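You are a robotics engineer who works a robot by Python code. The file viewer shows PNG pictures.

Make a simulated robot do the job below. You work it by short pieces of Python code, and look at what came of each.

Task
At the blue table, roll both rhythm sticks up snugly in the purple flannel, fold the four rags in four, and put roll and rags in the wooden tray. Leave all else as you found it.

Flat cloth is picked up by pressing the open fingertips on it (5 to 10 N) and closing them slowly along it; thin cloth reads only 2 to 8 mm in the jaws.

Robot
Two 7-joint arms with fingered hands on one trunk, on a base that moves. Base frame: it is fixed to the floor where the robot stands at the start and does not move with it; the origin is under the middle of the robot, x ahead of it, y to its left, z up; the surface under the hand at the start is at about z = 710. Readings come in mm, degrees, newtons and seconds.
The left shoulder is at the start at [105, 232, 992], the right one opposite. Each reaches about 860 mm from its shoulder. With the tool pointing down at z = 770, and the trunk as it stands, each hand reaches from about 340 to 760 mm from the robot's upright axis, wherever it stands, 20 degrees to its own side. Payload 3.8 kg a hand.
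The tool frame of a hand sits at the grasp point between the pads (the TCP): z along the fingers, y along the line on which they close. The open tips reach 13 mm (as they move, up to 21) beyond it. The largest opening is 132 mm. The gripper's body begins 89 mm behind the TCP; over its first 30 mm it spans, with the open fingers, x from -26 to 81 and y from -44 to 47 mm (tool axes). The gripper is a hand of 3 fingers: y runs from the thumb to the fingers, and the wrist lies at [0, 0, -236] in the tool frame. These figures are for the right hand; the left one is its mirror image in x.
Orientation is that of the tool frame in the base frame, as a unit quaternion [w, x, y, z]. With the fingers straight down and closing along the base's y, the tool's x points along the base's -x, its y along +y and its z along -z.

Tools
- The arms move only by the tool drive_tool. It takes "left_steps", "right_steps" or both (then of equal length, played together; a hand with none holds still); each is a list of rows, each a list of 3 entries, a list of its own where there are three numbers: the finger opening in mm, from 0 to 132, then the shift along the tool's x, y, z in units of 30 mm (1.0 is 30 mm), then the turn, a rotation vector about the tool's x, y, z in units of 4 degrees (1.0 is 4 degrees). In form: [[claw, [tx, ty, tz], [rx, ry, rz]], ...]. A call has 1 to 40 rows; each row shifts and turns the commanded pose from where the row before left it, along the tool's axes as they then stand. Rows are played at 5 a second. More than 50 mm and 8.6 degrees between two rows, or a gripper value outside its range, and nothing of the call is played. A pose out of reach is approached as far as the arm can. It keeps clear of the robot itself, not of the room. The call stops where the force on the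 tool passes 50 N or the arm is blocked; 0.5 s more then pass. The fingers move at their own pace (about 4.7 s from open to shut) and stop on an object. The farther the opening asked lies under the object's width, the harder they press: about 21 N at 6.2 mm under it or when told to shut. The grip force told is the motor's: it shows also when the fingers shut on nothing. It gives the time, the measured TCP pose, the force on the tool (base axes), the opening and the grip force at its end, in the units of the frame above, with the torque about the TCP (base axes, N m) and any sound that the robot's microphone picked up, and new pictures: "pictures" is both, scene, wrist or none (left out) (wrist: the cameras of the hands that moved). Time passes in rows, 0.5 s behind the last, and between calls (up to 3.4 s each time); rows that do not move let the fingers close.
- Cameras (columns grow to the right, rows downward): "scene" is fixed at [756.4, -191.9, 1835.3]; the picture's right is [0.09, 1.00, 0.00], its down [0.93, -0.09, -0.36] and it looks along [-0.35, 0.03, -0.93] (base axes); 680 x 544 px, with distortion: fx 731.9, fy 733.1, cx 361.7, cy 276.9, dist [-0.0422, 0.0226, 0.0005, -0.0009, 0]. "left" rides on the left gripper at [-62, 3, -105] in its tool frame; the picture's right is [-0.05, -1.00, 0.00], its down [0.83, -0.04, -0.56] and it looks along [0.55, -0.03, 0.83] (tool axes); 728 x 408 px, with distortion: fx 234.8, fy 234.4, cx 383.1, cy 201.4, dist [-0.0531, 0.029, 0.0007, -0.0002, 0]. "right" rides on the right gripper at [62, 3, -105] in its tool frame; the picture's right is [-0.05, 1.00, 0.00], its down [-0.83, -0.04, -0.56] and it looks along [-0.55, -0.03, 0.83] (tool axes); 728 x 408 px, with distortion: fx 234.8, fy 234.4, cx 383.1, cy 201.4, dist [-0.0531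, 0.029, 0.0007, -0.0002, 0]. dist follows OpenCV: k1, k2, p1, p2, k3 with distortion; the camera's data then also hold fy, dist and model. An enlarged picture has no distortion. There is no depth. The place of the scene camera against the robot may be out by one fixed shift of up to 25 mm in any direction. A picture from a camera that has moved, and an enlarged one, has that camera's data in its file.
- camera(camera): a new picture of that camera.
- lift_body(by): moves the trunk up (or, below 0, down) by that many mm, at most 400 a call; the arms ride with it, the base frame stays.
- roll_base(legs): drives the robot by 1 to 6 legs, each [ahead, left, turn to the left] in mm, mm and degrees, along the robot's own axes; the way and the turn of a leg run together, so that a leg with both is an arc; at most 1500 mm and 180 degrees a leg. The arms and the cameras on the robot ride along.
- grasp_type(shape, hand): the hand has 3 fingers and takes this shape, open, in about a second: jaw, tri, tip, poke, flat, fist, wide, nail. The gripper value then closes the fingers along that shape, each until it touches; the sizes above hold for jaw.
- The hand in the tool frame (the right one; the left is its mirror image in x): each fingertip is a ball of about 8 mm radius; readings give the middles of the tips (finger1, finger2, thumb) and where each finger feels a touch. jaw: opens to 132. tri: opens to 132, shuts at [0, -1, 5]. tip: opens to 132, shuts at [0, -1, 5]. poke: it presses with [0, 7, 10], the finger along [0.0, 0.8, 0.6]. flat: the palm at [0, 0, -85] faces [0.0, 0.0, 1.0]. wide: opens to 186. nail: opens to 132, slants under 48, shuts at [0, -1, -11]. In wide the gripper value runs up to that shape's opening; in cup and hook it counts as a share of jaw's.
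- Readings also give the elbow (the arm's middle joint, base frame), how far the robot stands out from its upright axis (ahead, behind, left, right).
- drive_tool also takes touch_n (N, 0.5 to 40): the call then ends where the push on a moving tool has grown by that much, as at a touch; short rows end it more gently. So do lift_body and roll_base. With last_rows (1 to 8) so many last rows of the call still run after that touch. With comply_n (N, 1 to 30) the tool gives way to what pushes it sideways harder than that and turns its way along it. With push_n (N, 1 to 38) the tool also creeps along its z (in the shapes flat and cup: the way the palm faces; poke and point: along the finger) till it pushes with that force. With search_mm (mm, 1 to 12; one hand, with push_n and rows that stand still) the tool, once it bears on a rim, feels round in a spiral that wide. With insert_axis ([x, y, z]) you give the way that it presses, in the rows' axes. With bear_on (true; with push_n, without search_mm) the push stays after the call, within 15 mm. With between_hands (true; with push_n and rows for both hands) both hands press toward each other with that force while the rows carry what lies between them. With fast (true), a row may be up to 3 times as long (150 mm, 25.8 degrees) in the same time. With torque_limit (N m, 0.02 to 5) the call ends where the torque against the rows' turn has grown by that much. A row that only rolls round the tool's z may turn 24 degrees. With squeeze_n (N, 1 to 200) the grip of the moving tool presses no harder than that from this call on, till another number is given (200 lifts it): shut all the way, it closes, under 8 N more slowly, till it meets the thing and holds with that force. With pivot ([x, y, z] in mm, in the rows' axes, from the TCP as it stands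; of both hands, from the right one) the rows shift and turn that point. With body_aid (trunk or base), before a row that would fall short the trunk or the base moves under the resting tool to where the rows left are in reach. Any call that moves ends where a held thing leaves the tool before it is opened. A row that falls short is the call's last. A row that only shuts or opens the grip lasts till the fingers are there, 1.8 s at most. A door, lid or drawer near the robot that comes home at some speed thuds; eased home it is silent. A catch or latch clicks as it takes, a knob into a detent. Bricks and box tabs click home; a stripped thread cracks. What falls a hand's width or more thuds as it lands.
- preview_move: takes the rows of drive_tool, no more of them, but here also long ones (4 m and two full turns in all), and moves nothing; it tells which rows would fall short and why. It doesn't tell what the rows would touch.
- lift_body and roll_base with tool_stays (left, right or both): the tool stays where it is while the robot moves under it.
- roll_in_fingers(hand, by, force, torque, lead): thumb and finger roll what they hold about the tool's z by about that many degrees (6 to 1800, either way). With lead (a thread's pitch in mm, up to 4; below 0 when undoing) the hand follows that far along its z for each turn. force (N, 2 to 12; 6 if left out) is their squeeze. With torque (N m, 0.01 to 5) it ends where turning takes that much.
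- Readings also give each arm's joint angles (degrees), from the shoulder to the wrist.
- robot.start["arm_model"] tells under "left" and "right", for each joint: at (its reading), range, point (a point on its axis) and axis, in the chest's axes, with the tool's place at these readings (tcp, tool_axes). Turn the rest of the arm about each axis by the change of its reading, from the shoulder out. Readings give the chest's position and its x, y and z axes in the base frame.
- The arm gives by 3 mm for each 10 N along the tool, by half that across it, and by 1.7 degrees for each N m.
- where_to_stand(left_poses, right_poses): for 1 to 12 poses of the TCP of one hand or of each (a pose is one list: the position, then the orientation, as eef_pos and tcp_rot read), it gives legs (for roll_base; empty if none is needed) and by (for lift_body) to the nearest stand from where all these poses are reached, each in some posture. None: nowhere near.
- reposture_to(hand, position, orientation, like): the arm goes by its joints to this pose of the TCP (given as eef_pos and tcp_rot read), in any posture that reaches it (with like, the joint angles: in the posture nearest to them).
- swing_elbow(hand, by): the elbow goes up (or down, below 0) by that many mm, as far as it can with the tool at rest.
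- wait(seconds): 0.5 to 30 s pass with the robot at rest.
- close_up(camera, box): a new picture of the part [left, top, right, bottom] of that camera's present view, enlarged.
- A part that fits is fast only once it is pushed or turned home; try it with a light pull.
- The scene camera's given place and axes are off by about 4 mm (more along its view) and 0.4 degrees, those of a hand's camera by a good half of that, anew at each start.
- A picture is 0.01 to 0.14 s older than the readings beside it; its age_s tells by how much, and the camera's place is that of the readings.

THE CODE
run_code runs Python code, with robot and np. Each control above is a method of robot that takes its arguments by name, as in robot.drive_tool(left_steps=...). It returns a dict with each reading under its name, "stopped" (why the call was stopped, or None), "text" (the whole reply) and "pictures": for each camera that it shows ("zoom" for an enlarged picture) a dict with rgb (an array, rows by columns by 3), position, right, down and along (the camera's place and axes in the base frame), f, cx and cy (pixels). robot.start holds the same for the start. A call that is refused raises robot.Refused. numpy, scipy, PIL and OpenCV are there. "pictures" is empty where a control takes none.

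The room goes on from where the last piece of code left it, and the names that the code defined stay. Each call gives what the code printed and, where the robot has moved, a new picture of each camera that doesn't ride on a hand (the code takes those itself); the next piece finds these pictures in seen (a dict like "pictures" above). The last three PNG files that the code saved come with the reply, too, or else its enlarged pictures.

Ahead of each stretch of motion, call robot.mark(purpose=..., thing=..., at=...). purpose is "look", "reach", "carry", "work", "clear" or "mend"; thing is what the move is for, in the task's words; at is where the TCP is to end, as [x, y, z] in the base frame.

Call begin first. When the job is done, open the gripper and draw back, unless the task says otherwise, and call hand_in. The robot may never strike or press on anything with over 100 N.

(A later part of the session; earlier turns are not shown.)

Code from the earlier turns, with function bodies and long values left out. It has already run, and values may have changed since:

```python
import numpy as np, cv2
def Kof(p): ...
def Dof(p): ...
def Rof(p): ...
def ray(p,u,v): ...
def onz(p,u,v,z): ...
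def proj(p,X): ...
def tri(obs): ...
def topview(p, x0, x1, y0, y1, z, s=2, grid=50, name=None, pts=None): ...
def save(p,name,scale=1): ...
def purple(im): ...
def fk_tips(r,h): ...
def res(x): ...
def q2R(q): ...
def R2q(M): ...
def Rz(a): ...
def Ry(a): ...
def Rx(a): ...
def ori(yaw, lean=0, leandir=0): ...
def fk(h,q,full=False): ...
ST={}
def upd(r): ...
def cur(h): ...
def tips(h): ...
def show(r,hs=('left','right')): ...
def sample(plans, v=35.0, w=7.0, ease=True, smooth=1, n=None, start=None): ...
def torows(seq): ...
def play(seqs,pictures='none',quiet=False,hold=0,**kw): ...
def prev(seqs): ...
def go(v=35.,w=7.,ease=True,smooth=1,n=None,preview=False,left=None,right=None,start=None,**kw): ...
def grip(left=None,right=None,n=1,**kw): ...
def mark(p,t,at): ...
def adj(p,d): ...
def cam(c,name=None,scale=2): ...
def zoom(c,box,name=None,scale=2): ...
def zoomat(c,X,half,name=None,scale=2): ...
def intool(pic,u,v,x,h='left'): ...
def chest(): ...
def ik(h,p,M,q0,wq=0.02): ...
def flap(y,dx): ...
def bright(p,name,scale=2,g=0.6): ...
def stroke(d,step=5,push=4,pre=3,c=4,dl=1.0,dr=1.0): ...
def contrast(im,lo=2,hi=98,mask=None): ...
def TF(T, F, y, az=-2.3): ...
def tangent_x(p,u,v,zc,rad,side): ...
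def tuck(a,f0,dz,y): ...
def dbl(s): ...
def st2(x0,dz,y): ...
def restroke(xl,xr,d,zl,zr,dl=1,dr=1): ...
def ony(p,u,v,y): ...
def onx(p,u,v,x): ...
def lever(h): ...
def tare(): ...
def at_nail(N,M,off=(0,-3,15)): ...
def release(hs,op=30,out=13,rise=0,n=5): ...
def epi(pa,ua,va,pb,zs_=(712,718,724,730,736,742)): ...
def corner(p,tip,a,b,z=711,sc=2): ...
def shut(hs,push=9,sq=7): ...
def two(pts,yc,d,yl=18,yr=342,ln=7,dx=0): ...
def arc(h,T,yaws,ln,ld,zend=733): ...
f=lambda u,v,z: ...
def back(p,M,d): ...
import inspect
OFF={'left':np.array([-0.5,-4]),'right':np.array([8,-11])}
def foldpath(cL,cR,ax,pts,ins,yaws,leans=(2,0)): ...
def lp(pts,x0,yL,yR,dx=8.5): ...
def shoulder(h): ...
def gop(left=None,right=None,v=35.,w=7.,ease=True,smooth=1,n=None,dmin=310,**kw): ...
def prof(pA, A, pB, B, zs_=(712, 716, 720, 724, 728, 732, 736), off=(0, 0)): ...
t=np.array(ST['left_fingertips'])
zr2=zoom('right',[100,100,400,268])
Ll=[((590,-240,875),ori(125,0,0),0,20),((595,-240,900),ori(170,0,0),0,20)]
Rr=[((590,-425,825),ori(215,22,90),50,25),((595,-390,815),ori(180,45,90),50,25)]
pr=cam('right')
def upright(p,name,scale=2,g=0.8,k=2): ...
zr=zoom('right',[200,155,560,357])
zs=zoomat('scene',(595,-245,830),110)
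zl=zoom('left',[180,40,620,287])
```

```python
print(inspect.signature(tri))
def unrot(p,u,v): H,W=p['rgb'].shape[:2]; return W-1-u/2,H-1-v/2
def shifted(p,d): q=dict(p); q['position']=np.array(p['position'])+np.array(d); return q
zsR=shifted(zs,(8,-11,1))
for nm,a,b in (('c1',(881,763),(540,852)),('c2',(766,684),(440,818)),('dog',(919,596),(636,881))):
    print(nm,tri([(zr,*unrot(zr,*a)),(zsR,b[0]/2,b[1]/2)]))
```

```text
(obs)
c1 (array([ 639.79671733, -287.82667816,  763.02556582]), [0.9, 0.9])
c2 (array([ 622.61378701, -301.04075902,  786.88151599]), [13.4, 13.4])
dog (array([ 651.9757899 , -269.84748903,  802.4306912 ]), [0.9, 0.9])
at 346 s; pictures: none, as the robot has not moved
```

```python
mark('mend','orange rag',(610,-325,833))
r=gop(left=[((595,-240.7,955),ori(140,0,0),0,14)],right=[((610,-328,834),ori(180,80,90),24,14)],w=7)
print(ST['right_elbow'])
zr1=zoom('right',[260,120,500,255]); upright(zr1,'zr.png'); zs=zoomat('scene',(600,-270,850),90); bright(zs,'zs.png',2,0.7)
```

```text
t 347.8 stopped: None
  left [ 595.4 -240.2  955.8] yaw 140.1 z [-0.  0. -1.] F [-0.3, -0.5, -0.7] gap 0.0 gf 11.8 q [148, 43, -80, 88, -63, 97, 39]
  right [ 610.2 -328.2  834.5] yaw 179.9 z [ 0.    0.98 -0.17] F [-0.1, -1.0, 0.7] gap 23.6 gf 0.1 q [102, 88, -89, 109, 10, 45, -26]
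  | left joints allow a turn about the tool's z of: [210.0, -140.0]
  | right joints allow a turn about the tool's z of: [220.0, -210.0]
  | stops so far: 1
[400.1, -732.0, 1004.0]
at 348 s; pictures: scene, zr.png, zs.png
```

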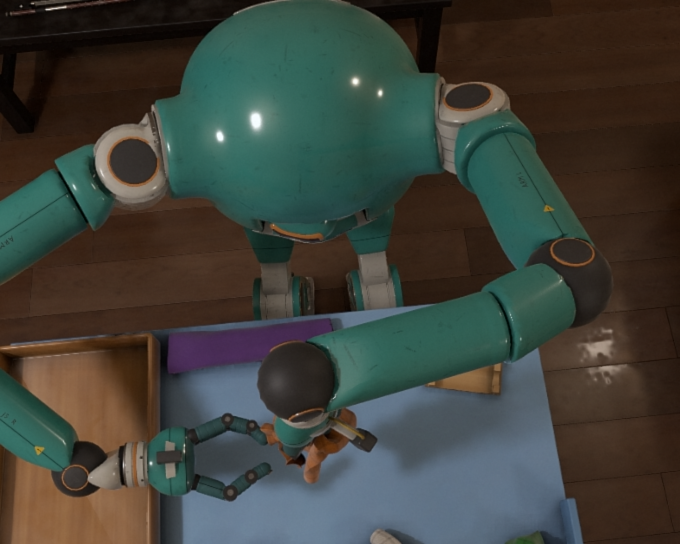

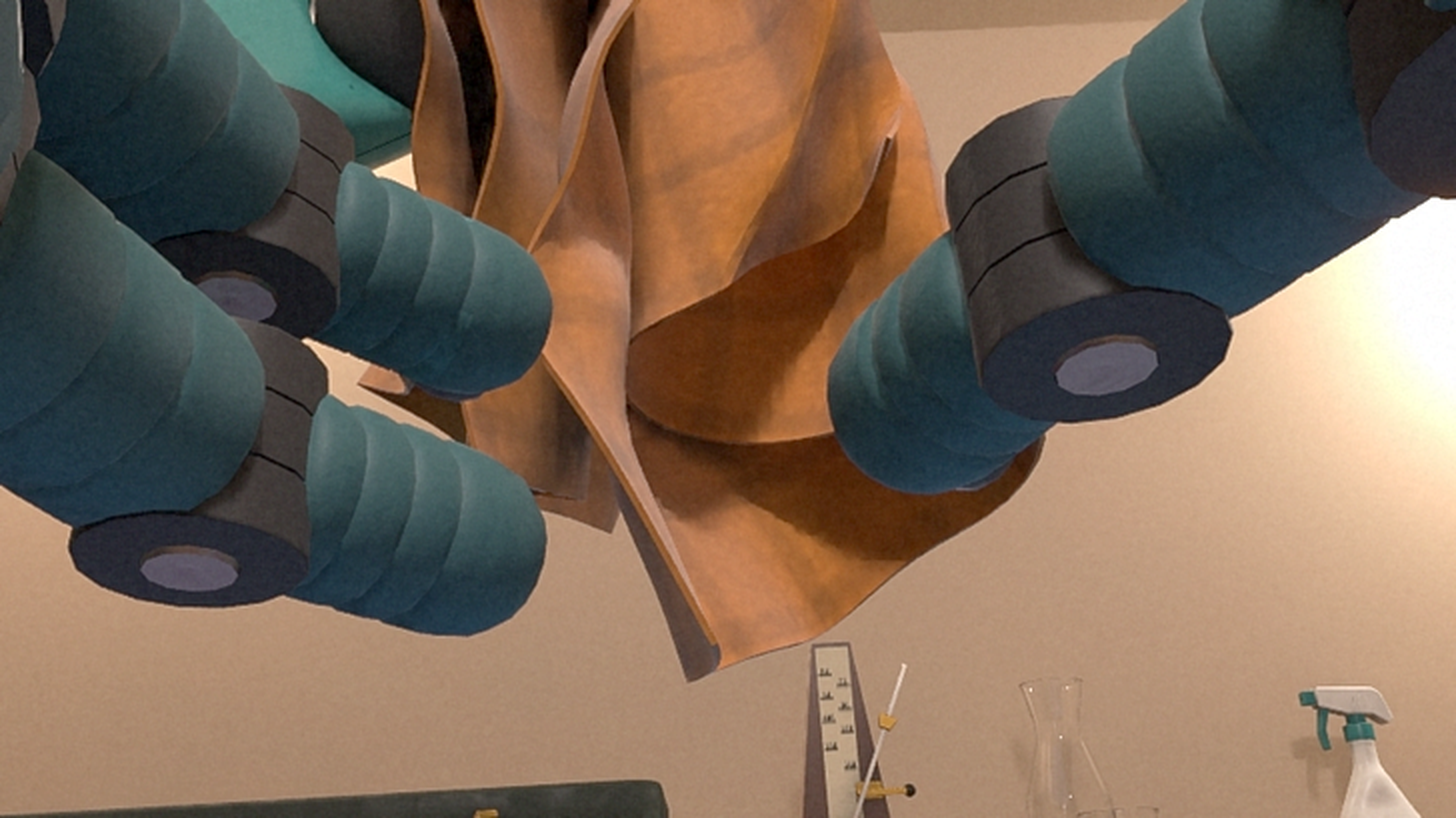

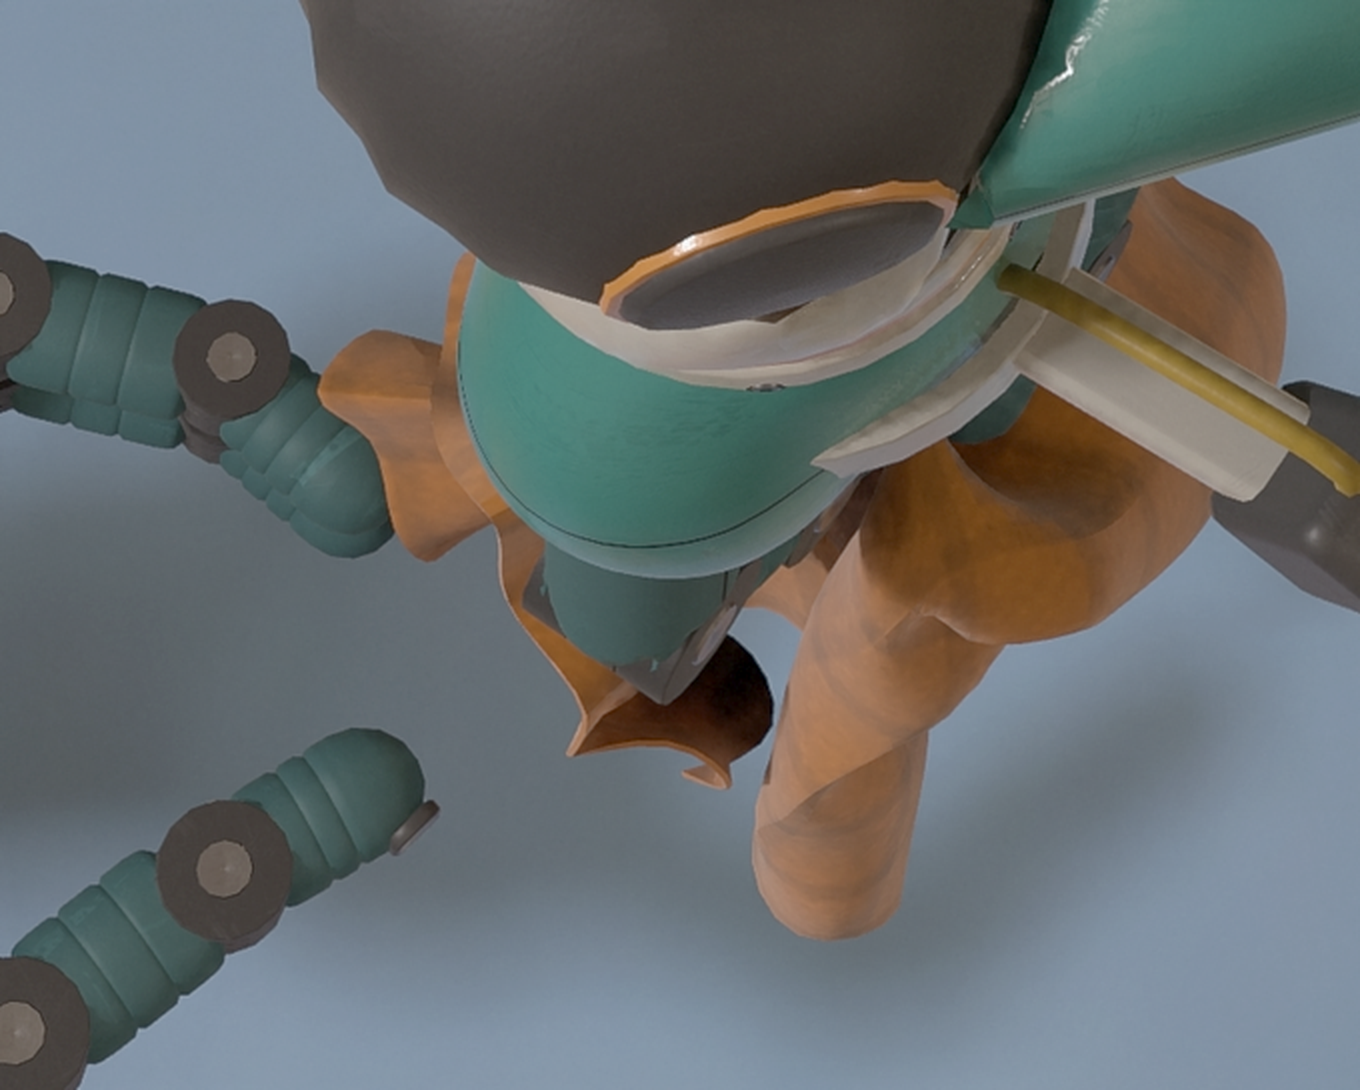

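```python
u,v=unrot(zr1,718,648)
print([ony(zr1,u,v,y).round(1).tolist() for y in (-315,-305,-300,-295,-285)])
u,v=unrot(zr1,560,375); print([ony(zr1,u,v,y).round(1).tolist() for y in (-315,-305,-295)])
pl=cam('left'); bright(pl,'l.png',2,0.8)
print(proj(pl,np.array([615-8.5,-300+7,818]))*2, proj(zs,np.array([615-8,-300+11,818]))*2)
```

```text
[[610.5, -315.0, 814.3], [610.8, -305.0, 816.1], [610.9, -300.0, 817.1], [611.1, -295.0, 818.0], [611.4, -285.0, 819.9]]
[[596.5, -315.0, 841.5], [595.7, -305.0, 845.5], [594.9, -295.0, 849.5]]
[[839.74834772 305.77145089]] [[571.29271501 648.3730266 ]]
at 348 s; pictures: l.png
```

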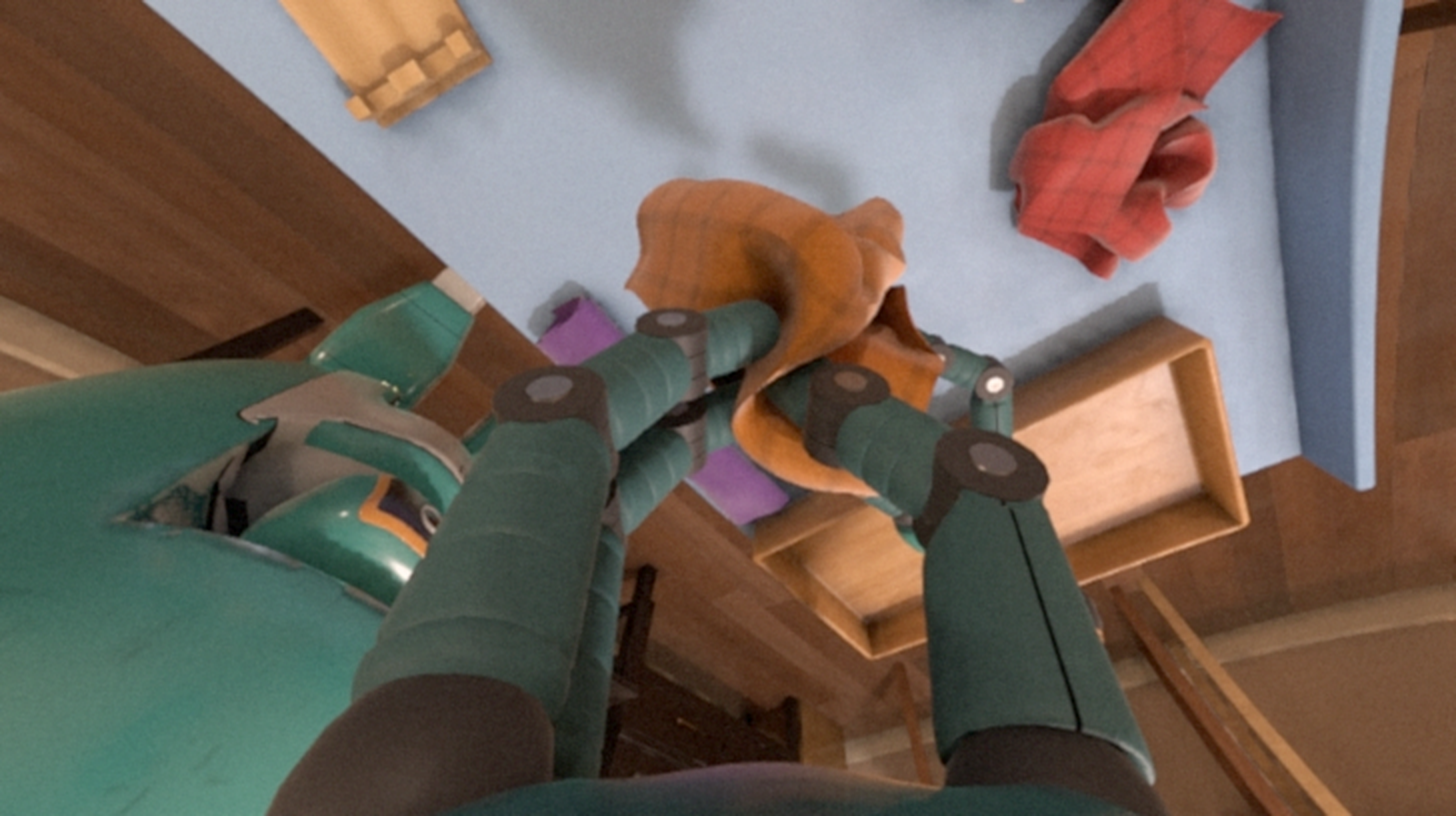

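```python
mark('mend','orange rag',(605,-294,828))
r=gop(right=[((605,-294,828),ori(180,80,90),24,12)])
zr2=zoom('right',[290,130,470,231]); upright(zr2,'zr.png'); zs=zoomat('scene',(600,-270,850),90); bright(zs,'zs.png',2,0.7)
```

```text
t 349.0 stopped: None
  right [ 604.4 -293.8  827.3] yaw 179.9 z [ 0.    0.98 -0.17] F [0.1, -0.9, 0.5] gap 23.6 gf 0.1 q [102, 85, -88, 112, 10, 38, -27]
  | right joints allow a turn about the tool's z of: [230.0, -210.0]
  | stops so far: 1
at 349 s; pictures: scene, zr.png, zs.png
```

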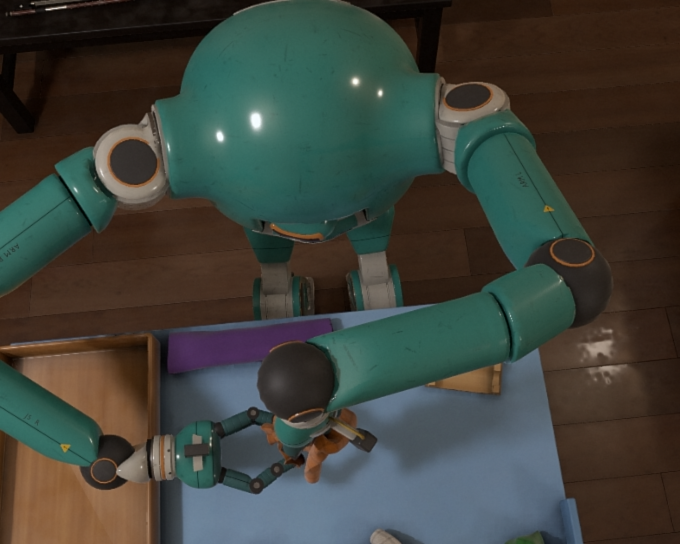

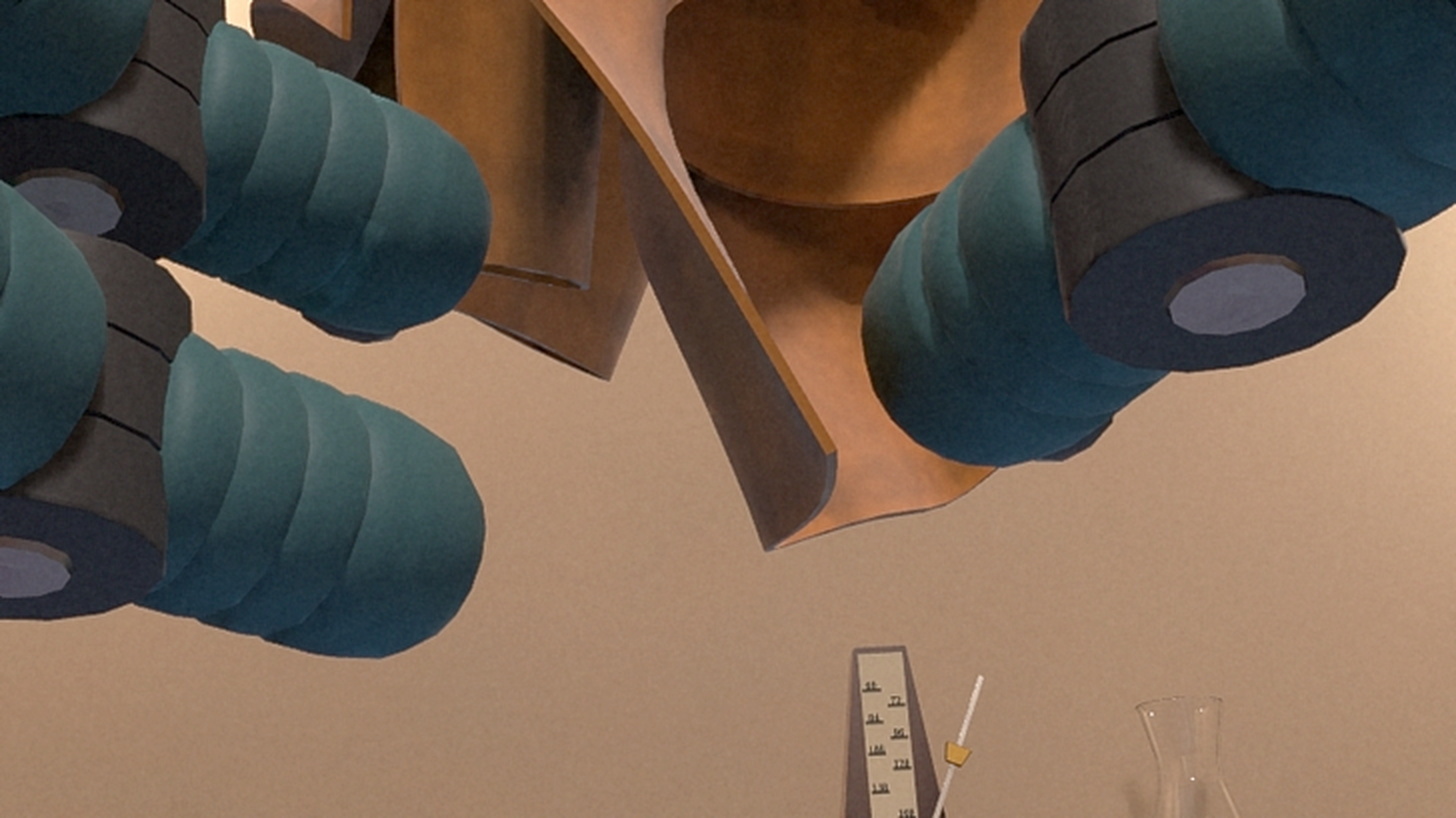

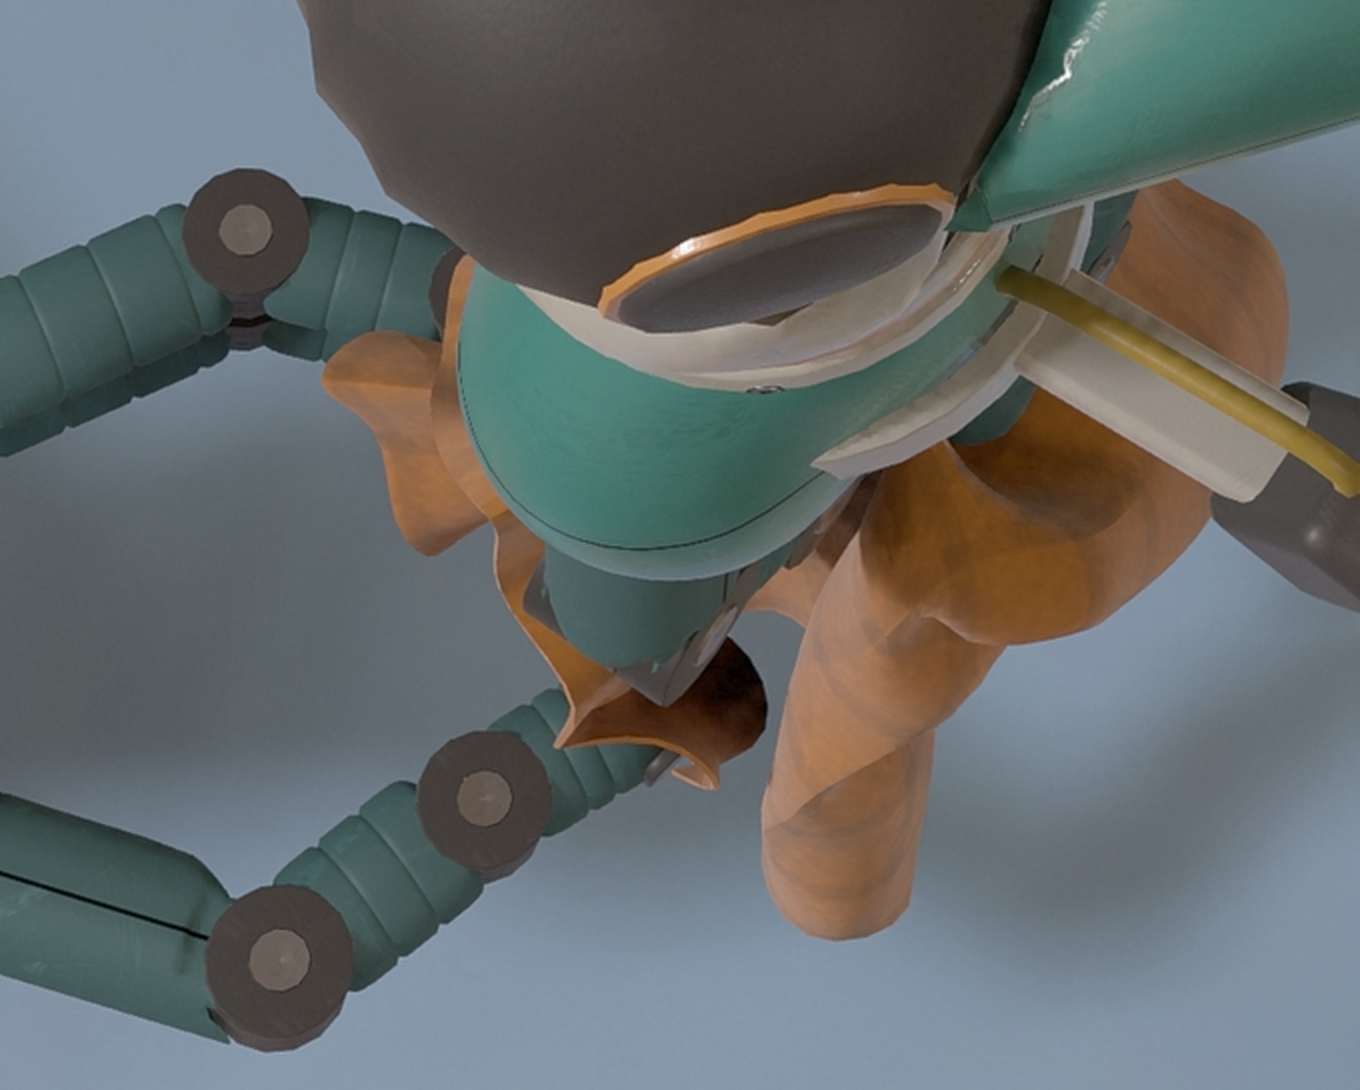

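```python
X,_=tri([(zr1,*unrot(zr1,718,648)),(zr2,*unrot(zr2,835,453))]); p,M=cur('right'); print(X,_,(M.T@(X-p)).round(1))
X2,_=tri([(zr1,*unrot(zr1,690,681)),(zr2,*unrot(zr2,766,550))]); print(X2,_,(M.T@(X2-p)).round(1))
```

```text
[ 611.4772707  -298.75695485  816.98758277] [0.6, 0.6] [11.  -7.1 -3.1]
[ 608.71878118 -268.60720783  818.81295869] [0.6, 0.6] [ 4.  -4.3 26.3]
at 349 s; pictures: none, as the robot has not moved
```

```python
r=grip(right=0,n=1,squeeze_n=7); print(ST['right_fingertips'])
zr2=zoom('right',[290,130,470,231]); upright(zr2,'zr.png')
```

```text
t 350.9 stopped: None
  right [ 604.5 -294.   827.4] yaw 179.8 z [ 0.    0.98 -0.17] F [0.1, -0.8, 0.8] gap 0.0 gf 7.0 q [102, 85, -88, 112, 10, 38, -27]
  | left_mean force: [-0.28, -0.5, -0.79]
  | right_mean force: [0.0, -0.95, 0.67]
  | right joints allow a turn about the tool's z of: [230.0, -210.0]
  | stops so far: 1
[[11.8, 4.9, 6.9], [-12.4, 5.4, 6.1], [-0.2, -6.8, 6.6]]
at 351 s; pictures: scene, zr.png
```

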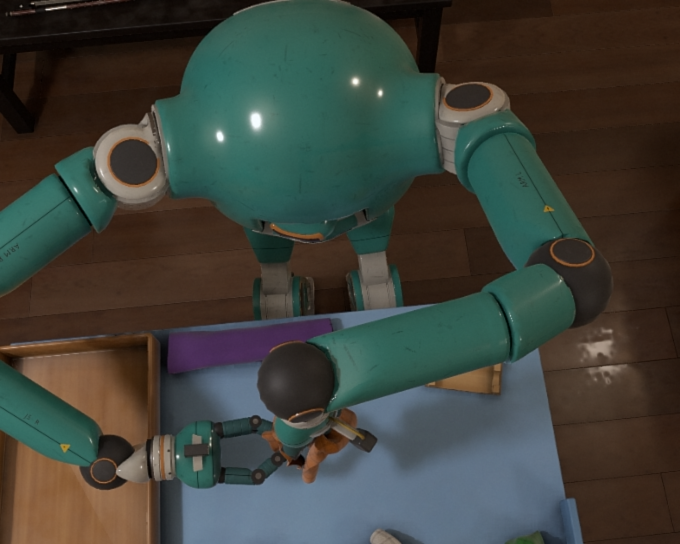

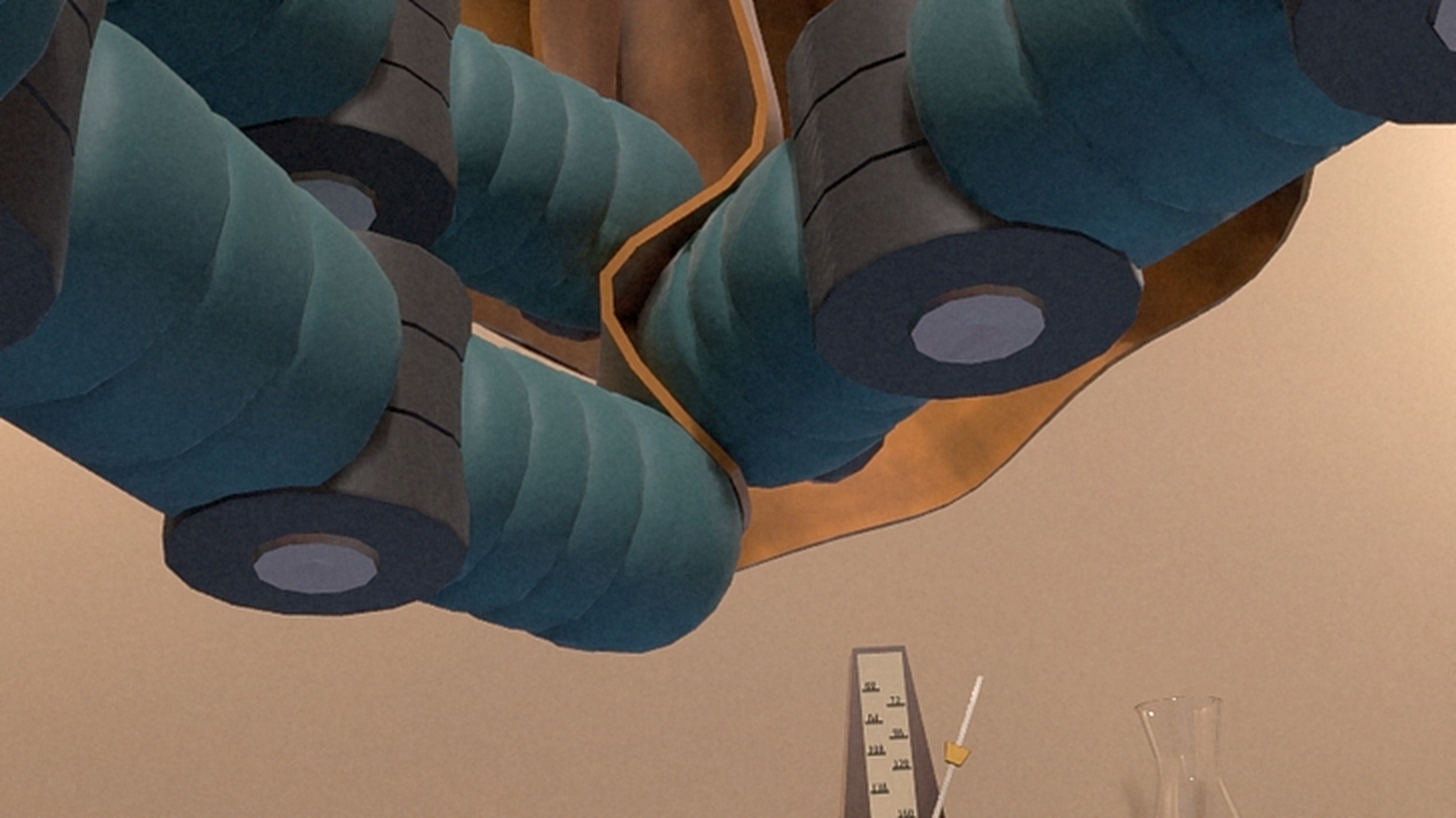

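```python
mark('mend','orange rag',(585,-345,1055))
r=gop(left=[((595,-215,940),ori(150,5,270),0,30),((595,-200,905),ori(160,12,270),0,30)],
      right=[((603,-335,880),ori(180,55,90),0,30),((597,-352,965),ori(180,25,90),0,30)],w=8)
r=gop(left=[((595,-200,905),ori(160,12,270),30,0.5),((592,-165,900),ori(170,30,270),34,20),((585,-150,860),ori(180,62,270),34,25)],
      right=[((596,-353,970),ori(180,22,90),0,1.8),((592,-350,1005),ori(180,12,90),0,20),((585,-345,1055),ori(180,0,90),0,20)],w=8)
print(ST['left_elbow'],ST['right_elbow'])
pl=cam('left'); upright(pl,'l.png'); zs=zoomat('scene',(585,-330,900),130); bright(zs,'zs.png',2,0.7); pr=cam('right'); bright(pr,'r.png',2,0.85)
```

```text
t 353.2 stopped: None
  left [ 594.  -202.6  906.1] yaw 160.1 z [-0.   -0.22 -0.98] F [-0.2, -5.6, 2.2] gap 0.0 gf 11.9 q [140, 59, -80, 105, -65, 81, 57]
  right [ 597.7 -350.8  964.7] yaw -179.9 z [-0.    0.42 -0.91] F [-0.2, 4.0, -2.5] gap 0.0 gf 7.1 q [154, 82, -96, 108, -48, 75, 54]
  | left joints allow a turn about the tool's z of: [230.0, -130.0]
  | right joints allow a turn about the tool's z of: [120.0, -240.0]
  | stops so far: 1
  err left [-1.  -2.6  1.1] 0.6
t 356.9 stopped: None
  left [ 586.4 -147.1  858.7] yaw -180.0 z [ 0.   -0.88 -0.48] F [0.7, -0.5, -0.5] gap 34.3 gf 0.1 q [100, 89, -67, 120, -35, 38, 26]
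  right [ 585.4 -346.8 1054.8] yaw -179.8 z [-0.  0. -1.] F [-0.3, -0.2, 0.2] gap 0.0 gf 6.7 q [160, 64, -85, 91, -54, 107, 66]
  | left joints allow a turn about the tool's z of: [220.0, -190.0]
  | right joints allow a turn about the tool's z of: [110.0, -240.0]
  | stops so far: 1
  err left [ 1.4  2.9 -1.3] 0.7
  err right [ 0.4 -1.8 -0.2] 0.2
[395.1, 288.0, 1008.8] [449.0, -591.9, 1187.0]
at 358 s; pictures: scene, l.png, zs.png, r.png
```

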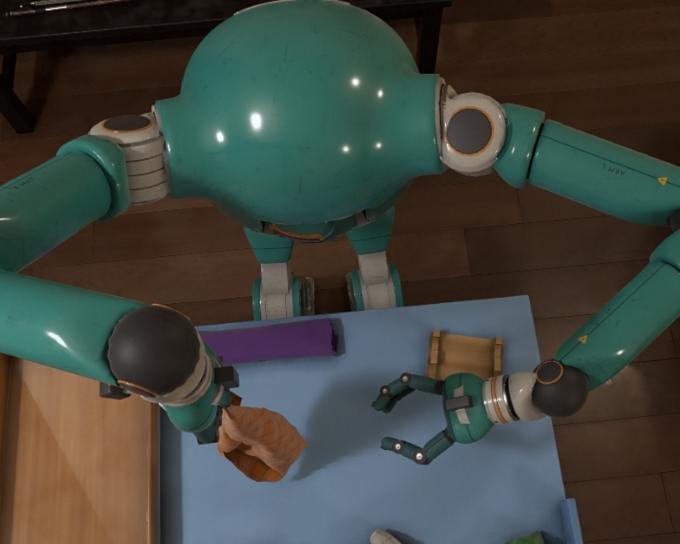

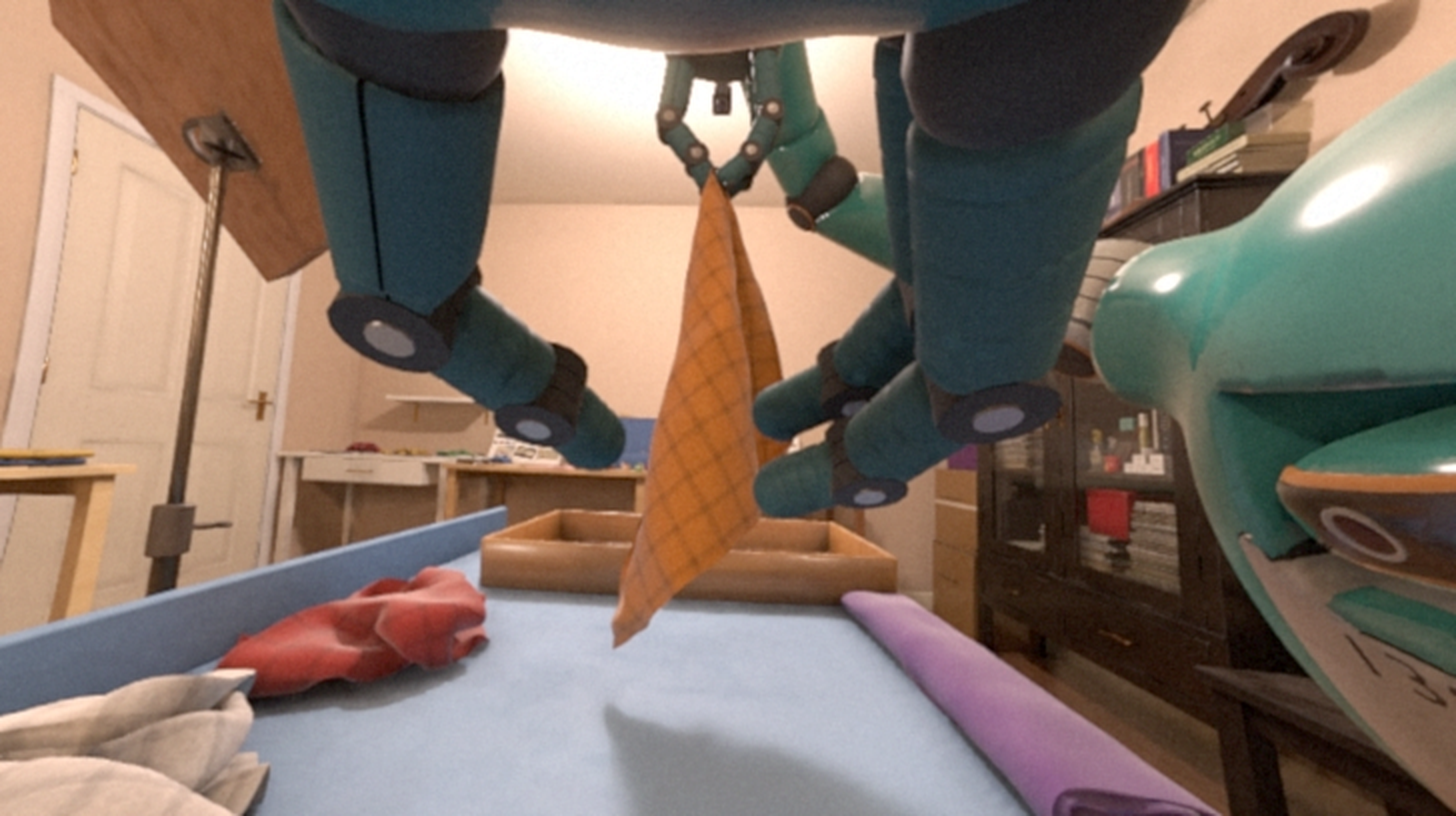

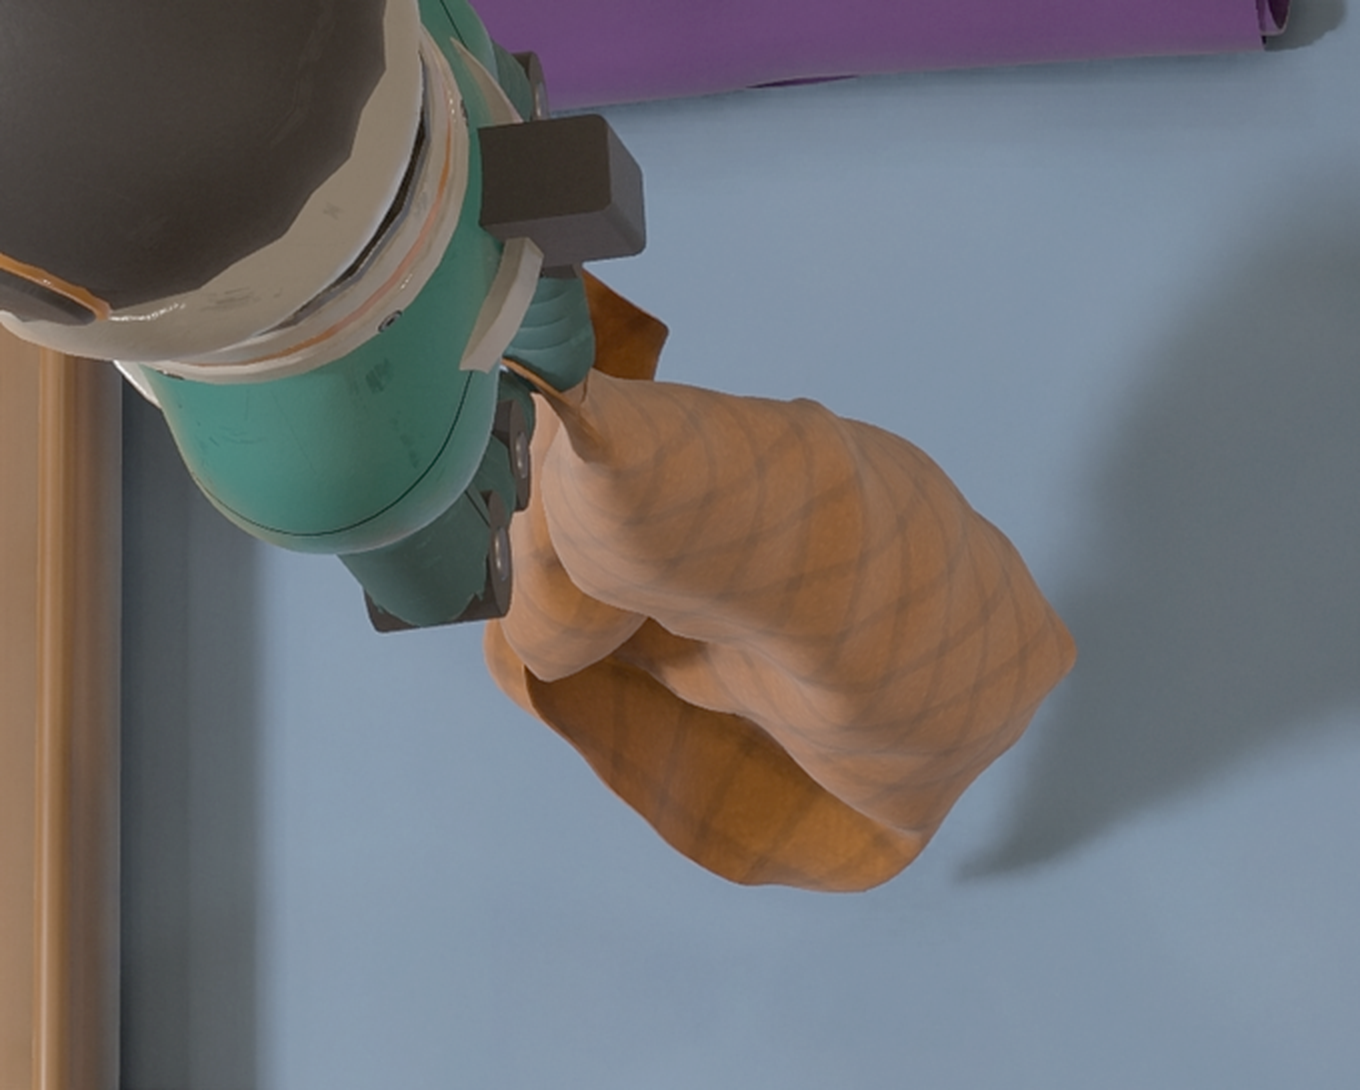

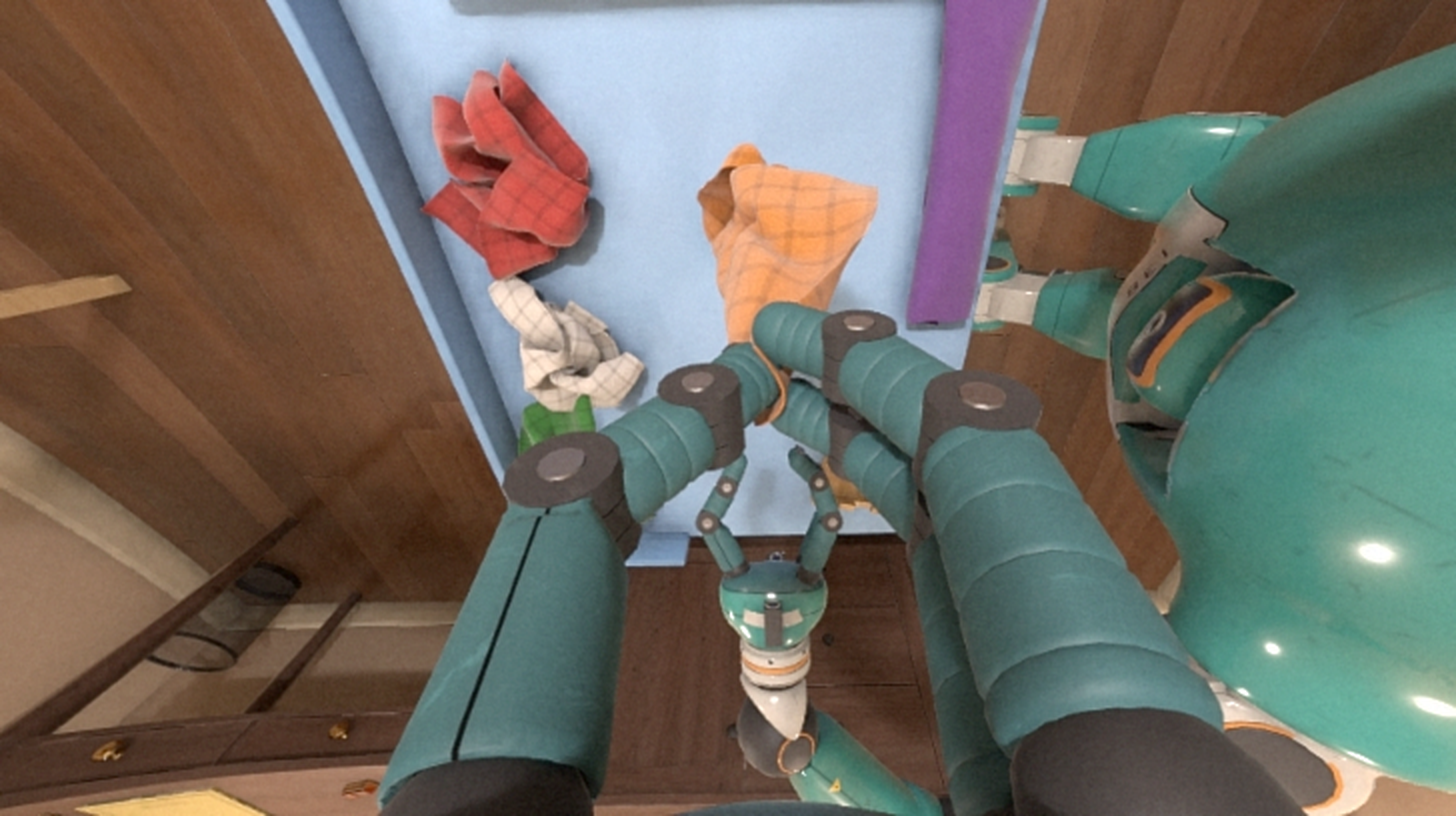

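```python
c=onz(zs,1075/2,650/2,835); print(c, onz(zs,925/2,835/2,790))
pR,_=cur('right'); o=pR[:2]-OFF['right']; c2=o+Rz(-35)[:2,:2]@(c[:2]-o)+OFF['left']; print(c2)
def side(az,lean,yaw0=180,h='left'):
    # hand pointing toward azimuth az, leaning by lean; closing axis level
    return Rz(az-(270 if h=='left' else 90))@ori(yaw0,lean,270 if h=='left' else 90)
d=np.array([np.cos(np.radians(285)),np.sin(np.radians(285))]); T=np.r_[c2-35*d,850]
mark('mend','orange rag',T)
r=gop(left=[(T,side(285,80),30,14)],right=[((585,-346,1060),ori(145,0,0),0,14)],w=6)
print(ST['left_elbow'])
zl1=zoom('left',[230,90,550,270]); upright(zl1,'zl.png'); zs=zoomat('scene',(600,-280,880),110); bright(zs,'zs.png',2,0.7)
```

```text
[ 602.79111858 -261.09942571  835.        ] [ 631.33028814 -298.61953432  790.        ]
[ 640.54567589 -293.17261917]
t 360.9 stopped: None
  left [ 631.  -259.8  850.5] yaw -164.9 z [ 0.26 -0.95 -0.17] F [0.8, -0.4, -1.0] gap 29.8 gf 0.1 q [96, 71, -72, 121, -40, 2, 29]
  right [ 584.9 -345.9 1060.6] yaw 145.4 z [ 0.    0.01 -1.  ] F [-0.3, -0.4, 0.2] gap 0.0 gf 6.8 q [162, 64, -88, 90, -53, 106, 99]
  | left joints allow a turn about the tool's z of: [240.0, -260.0]
  | right joints allow a turn about the tool's z of: [70.0, -270.0]
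  | stops so far: 1
[457.9, 237.0, 944.1]
at 361 s; pictures: scene, zl.png, zs.png
```

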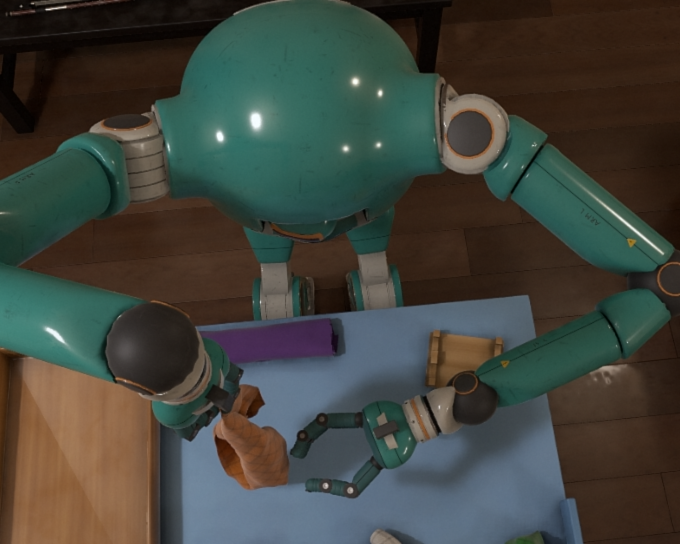

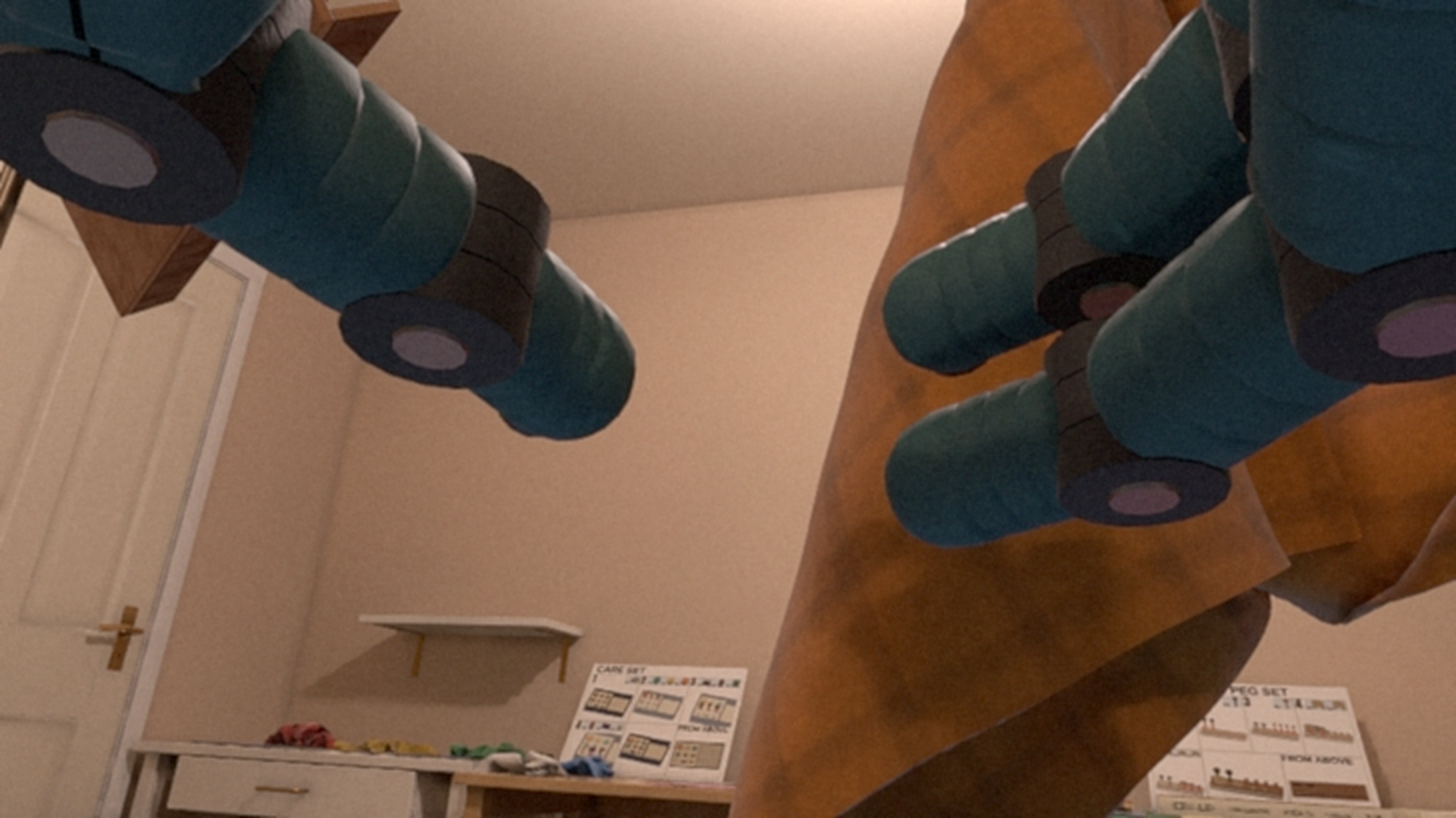

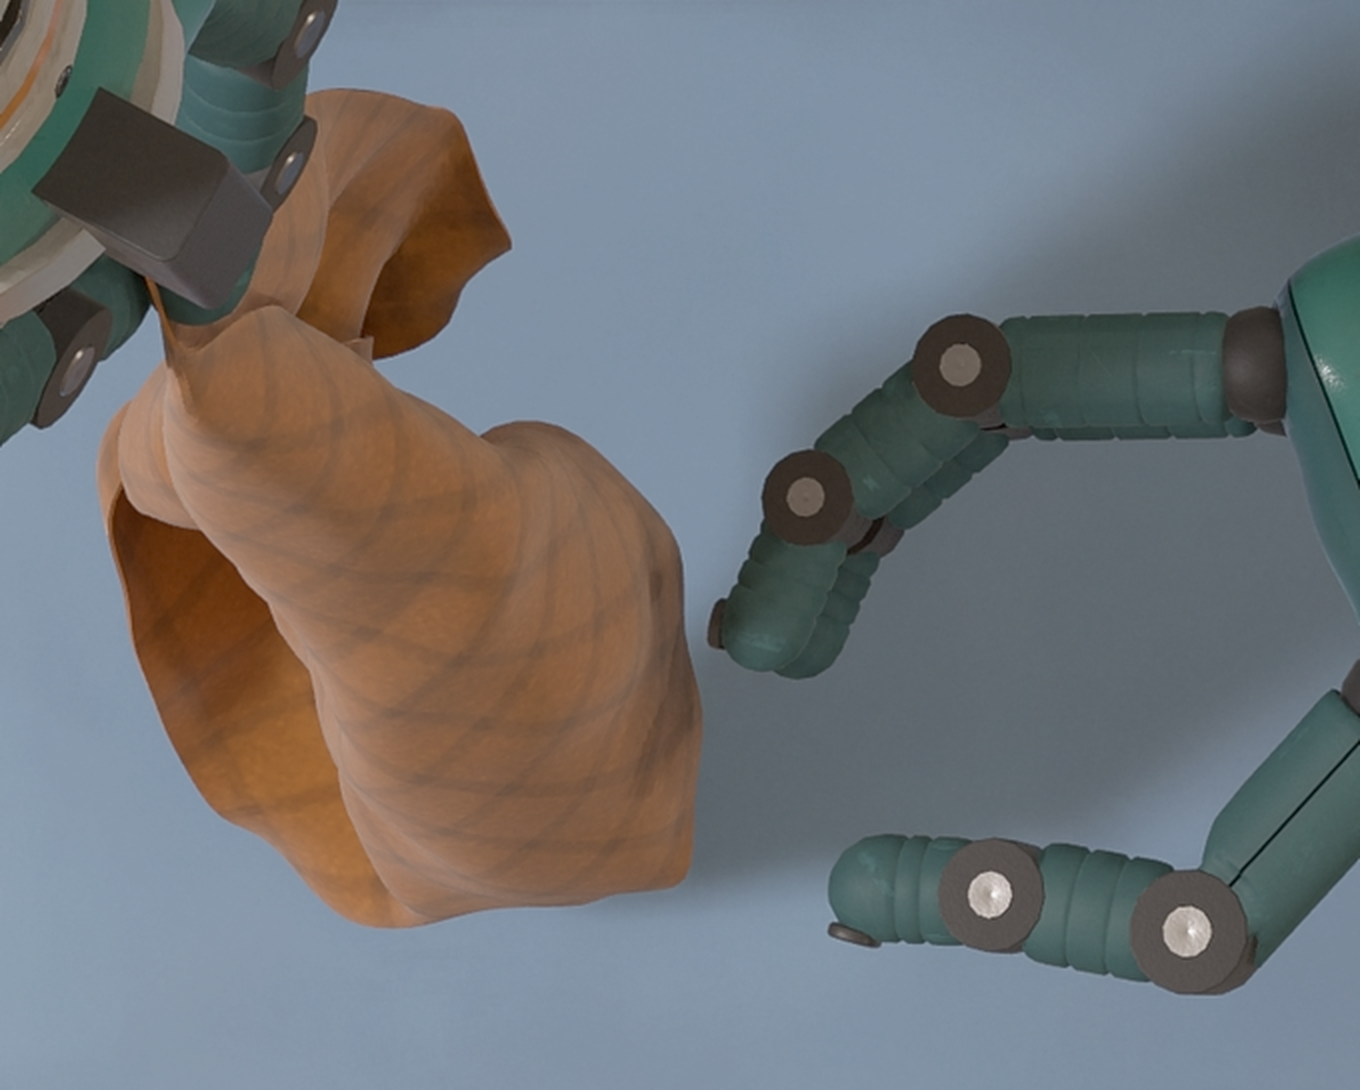

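```python
pl=cam('left'); upright(pl,'l.png'); zr=zoom('right',[280,20,520,200]); bright(zr,'zr.png',2,0.9)
zl2=zoom('left',[170,60,370,172]); upright(zl2,'zl.png',g=0.65)
```

```text
at 361 s; pictures: l.png, zr.png, zl.png
```

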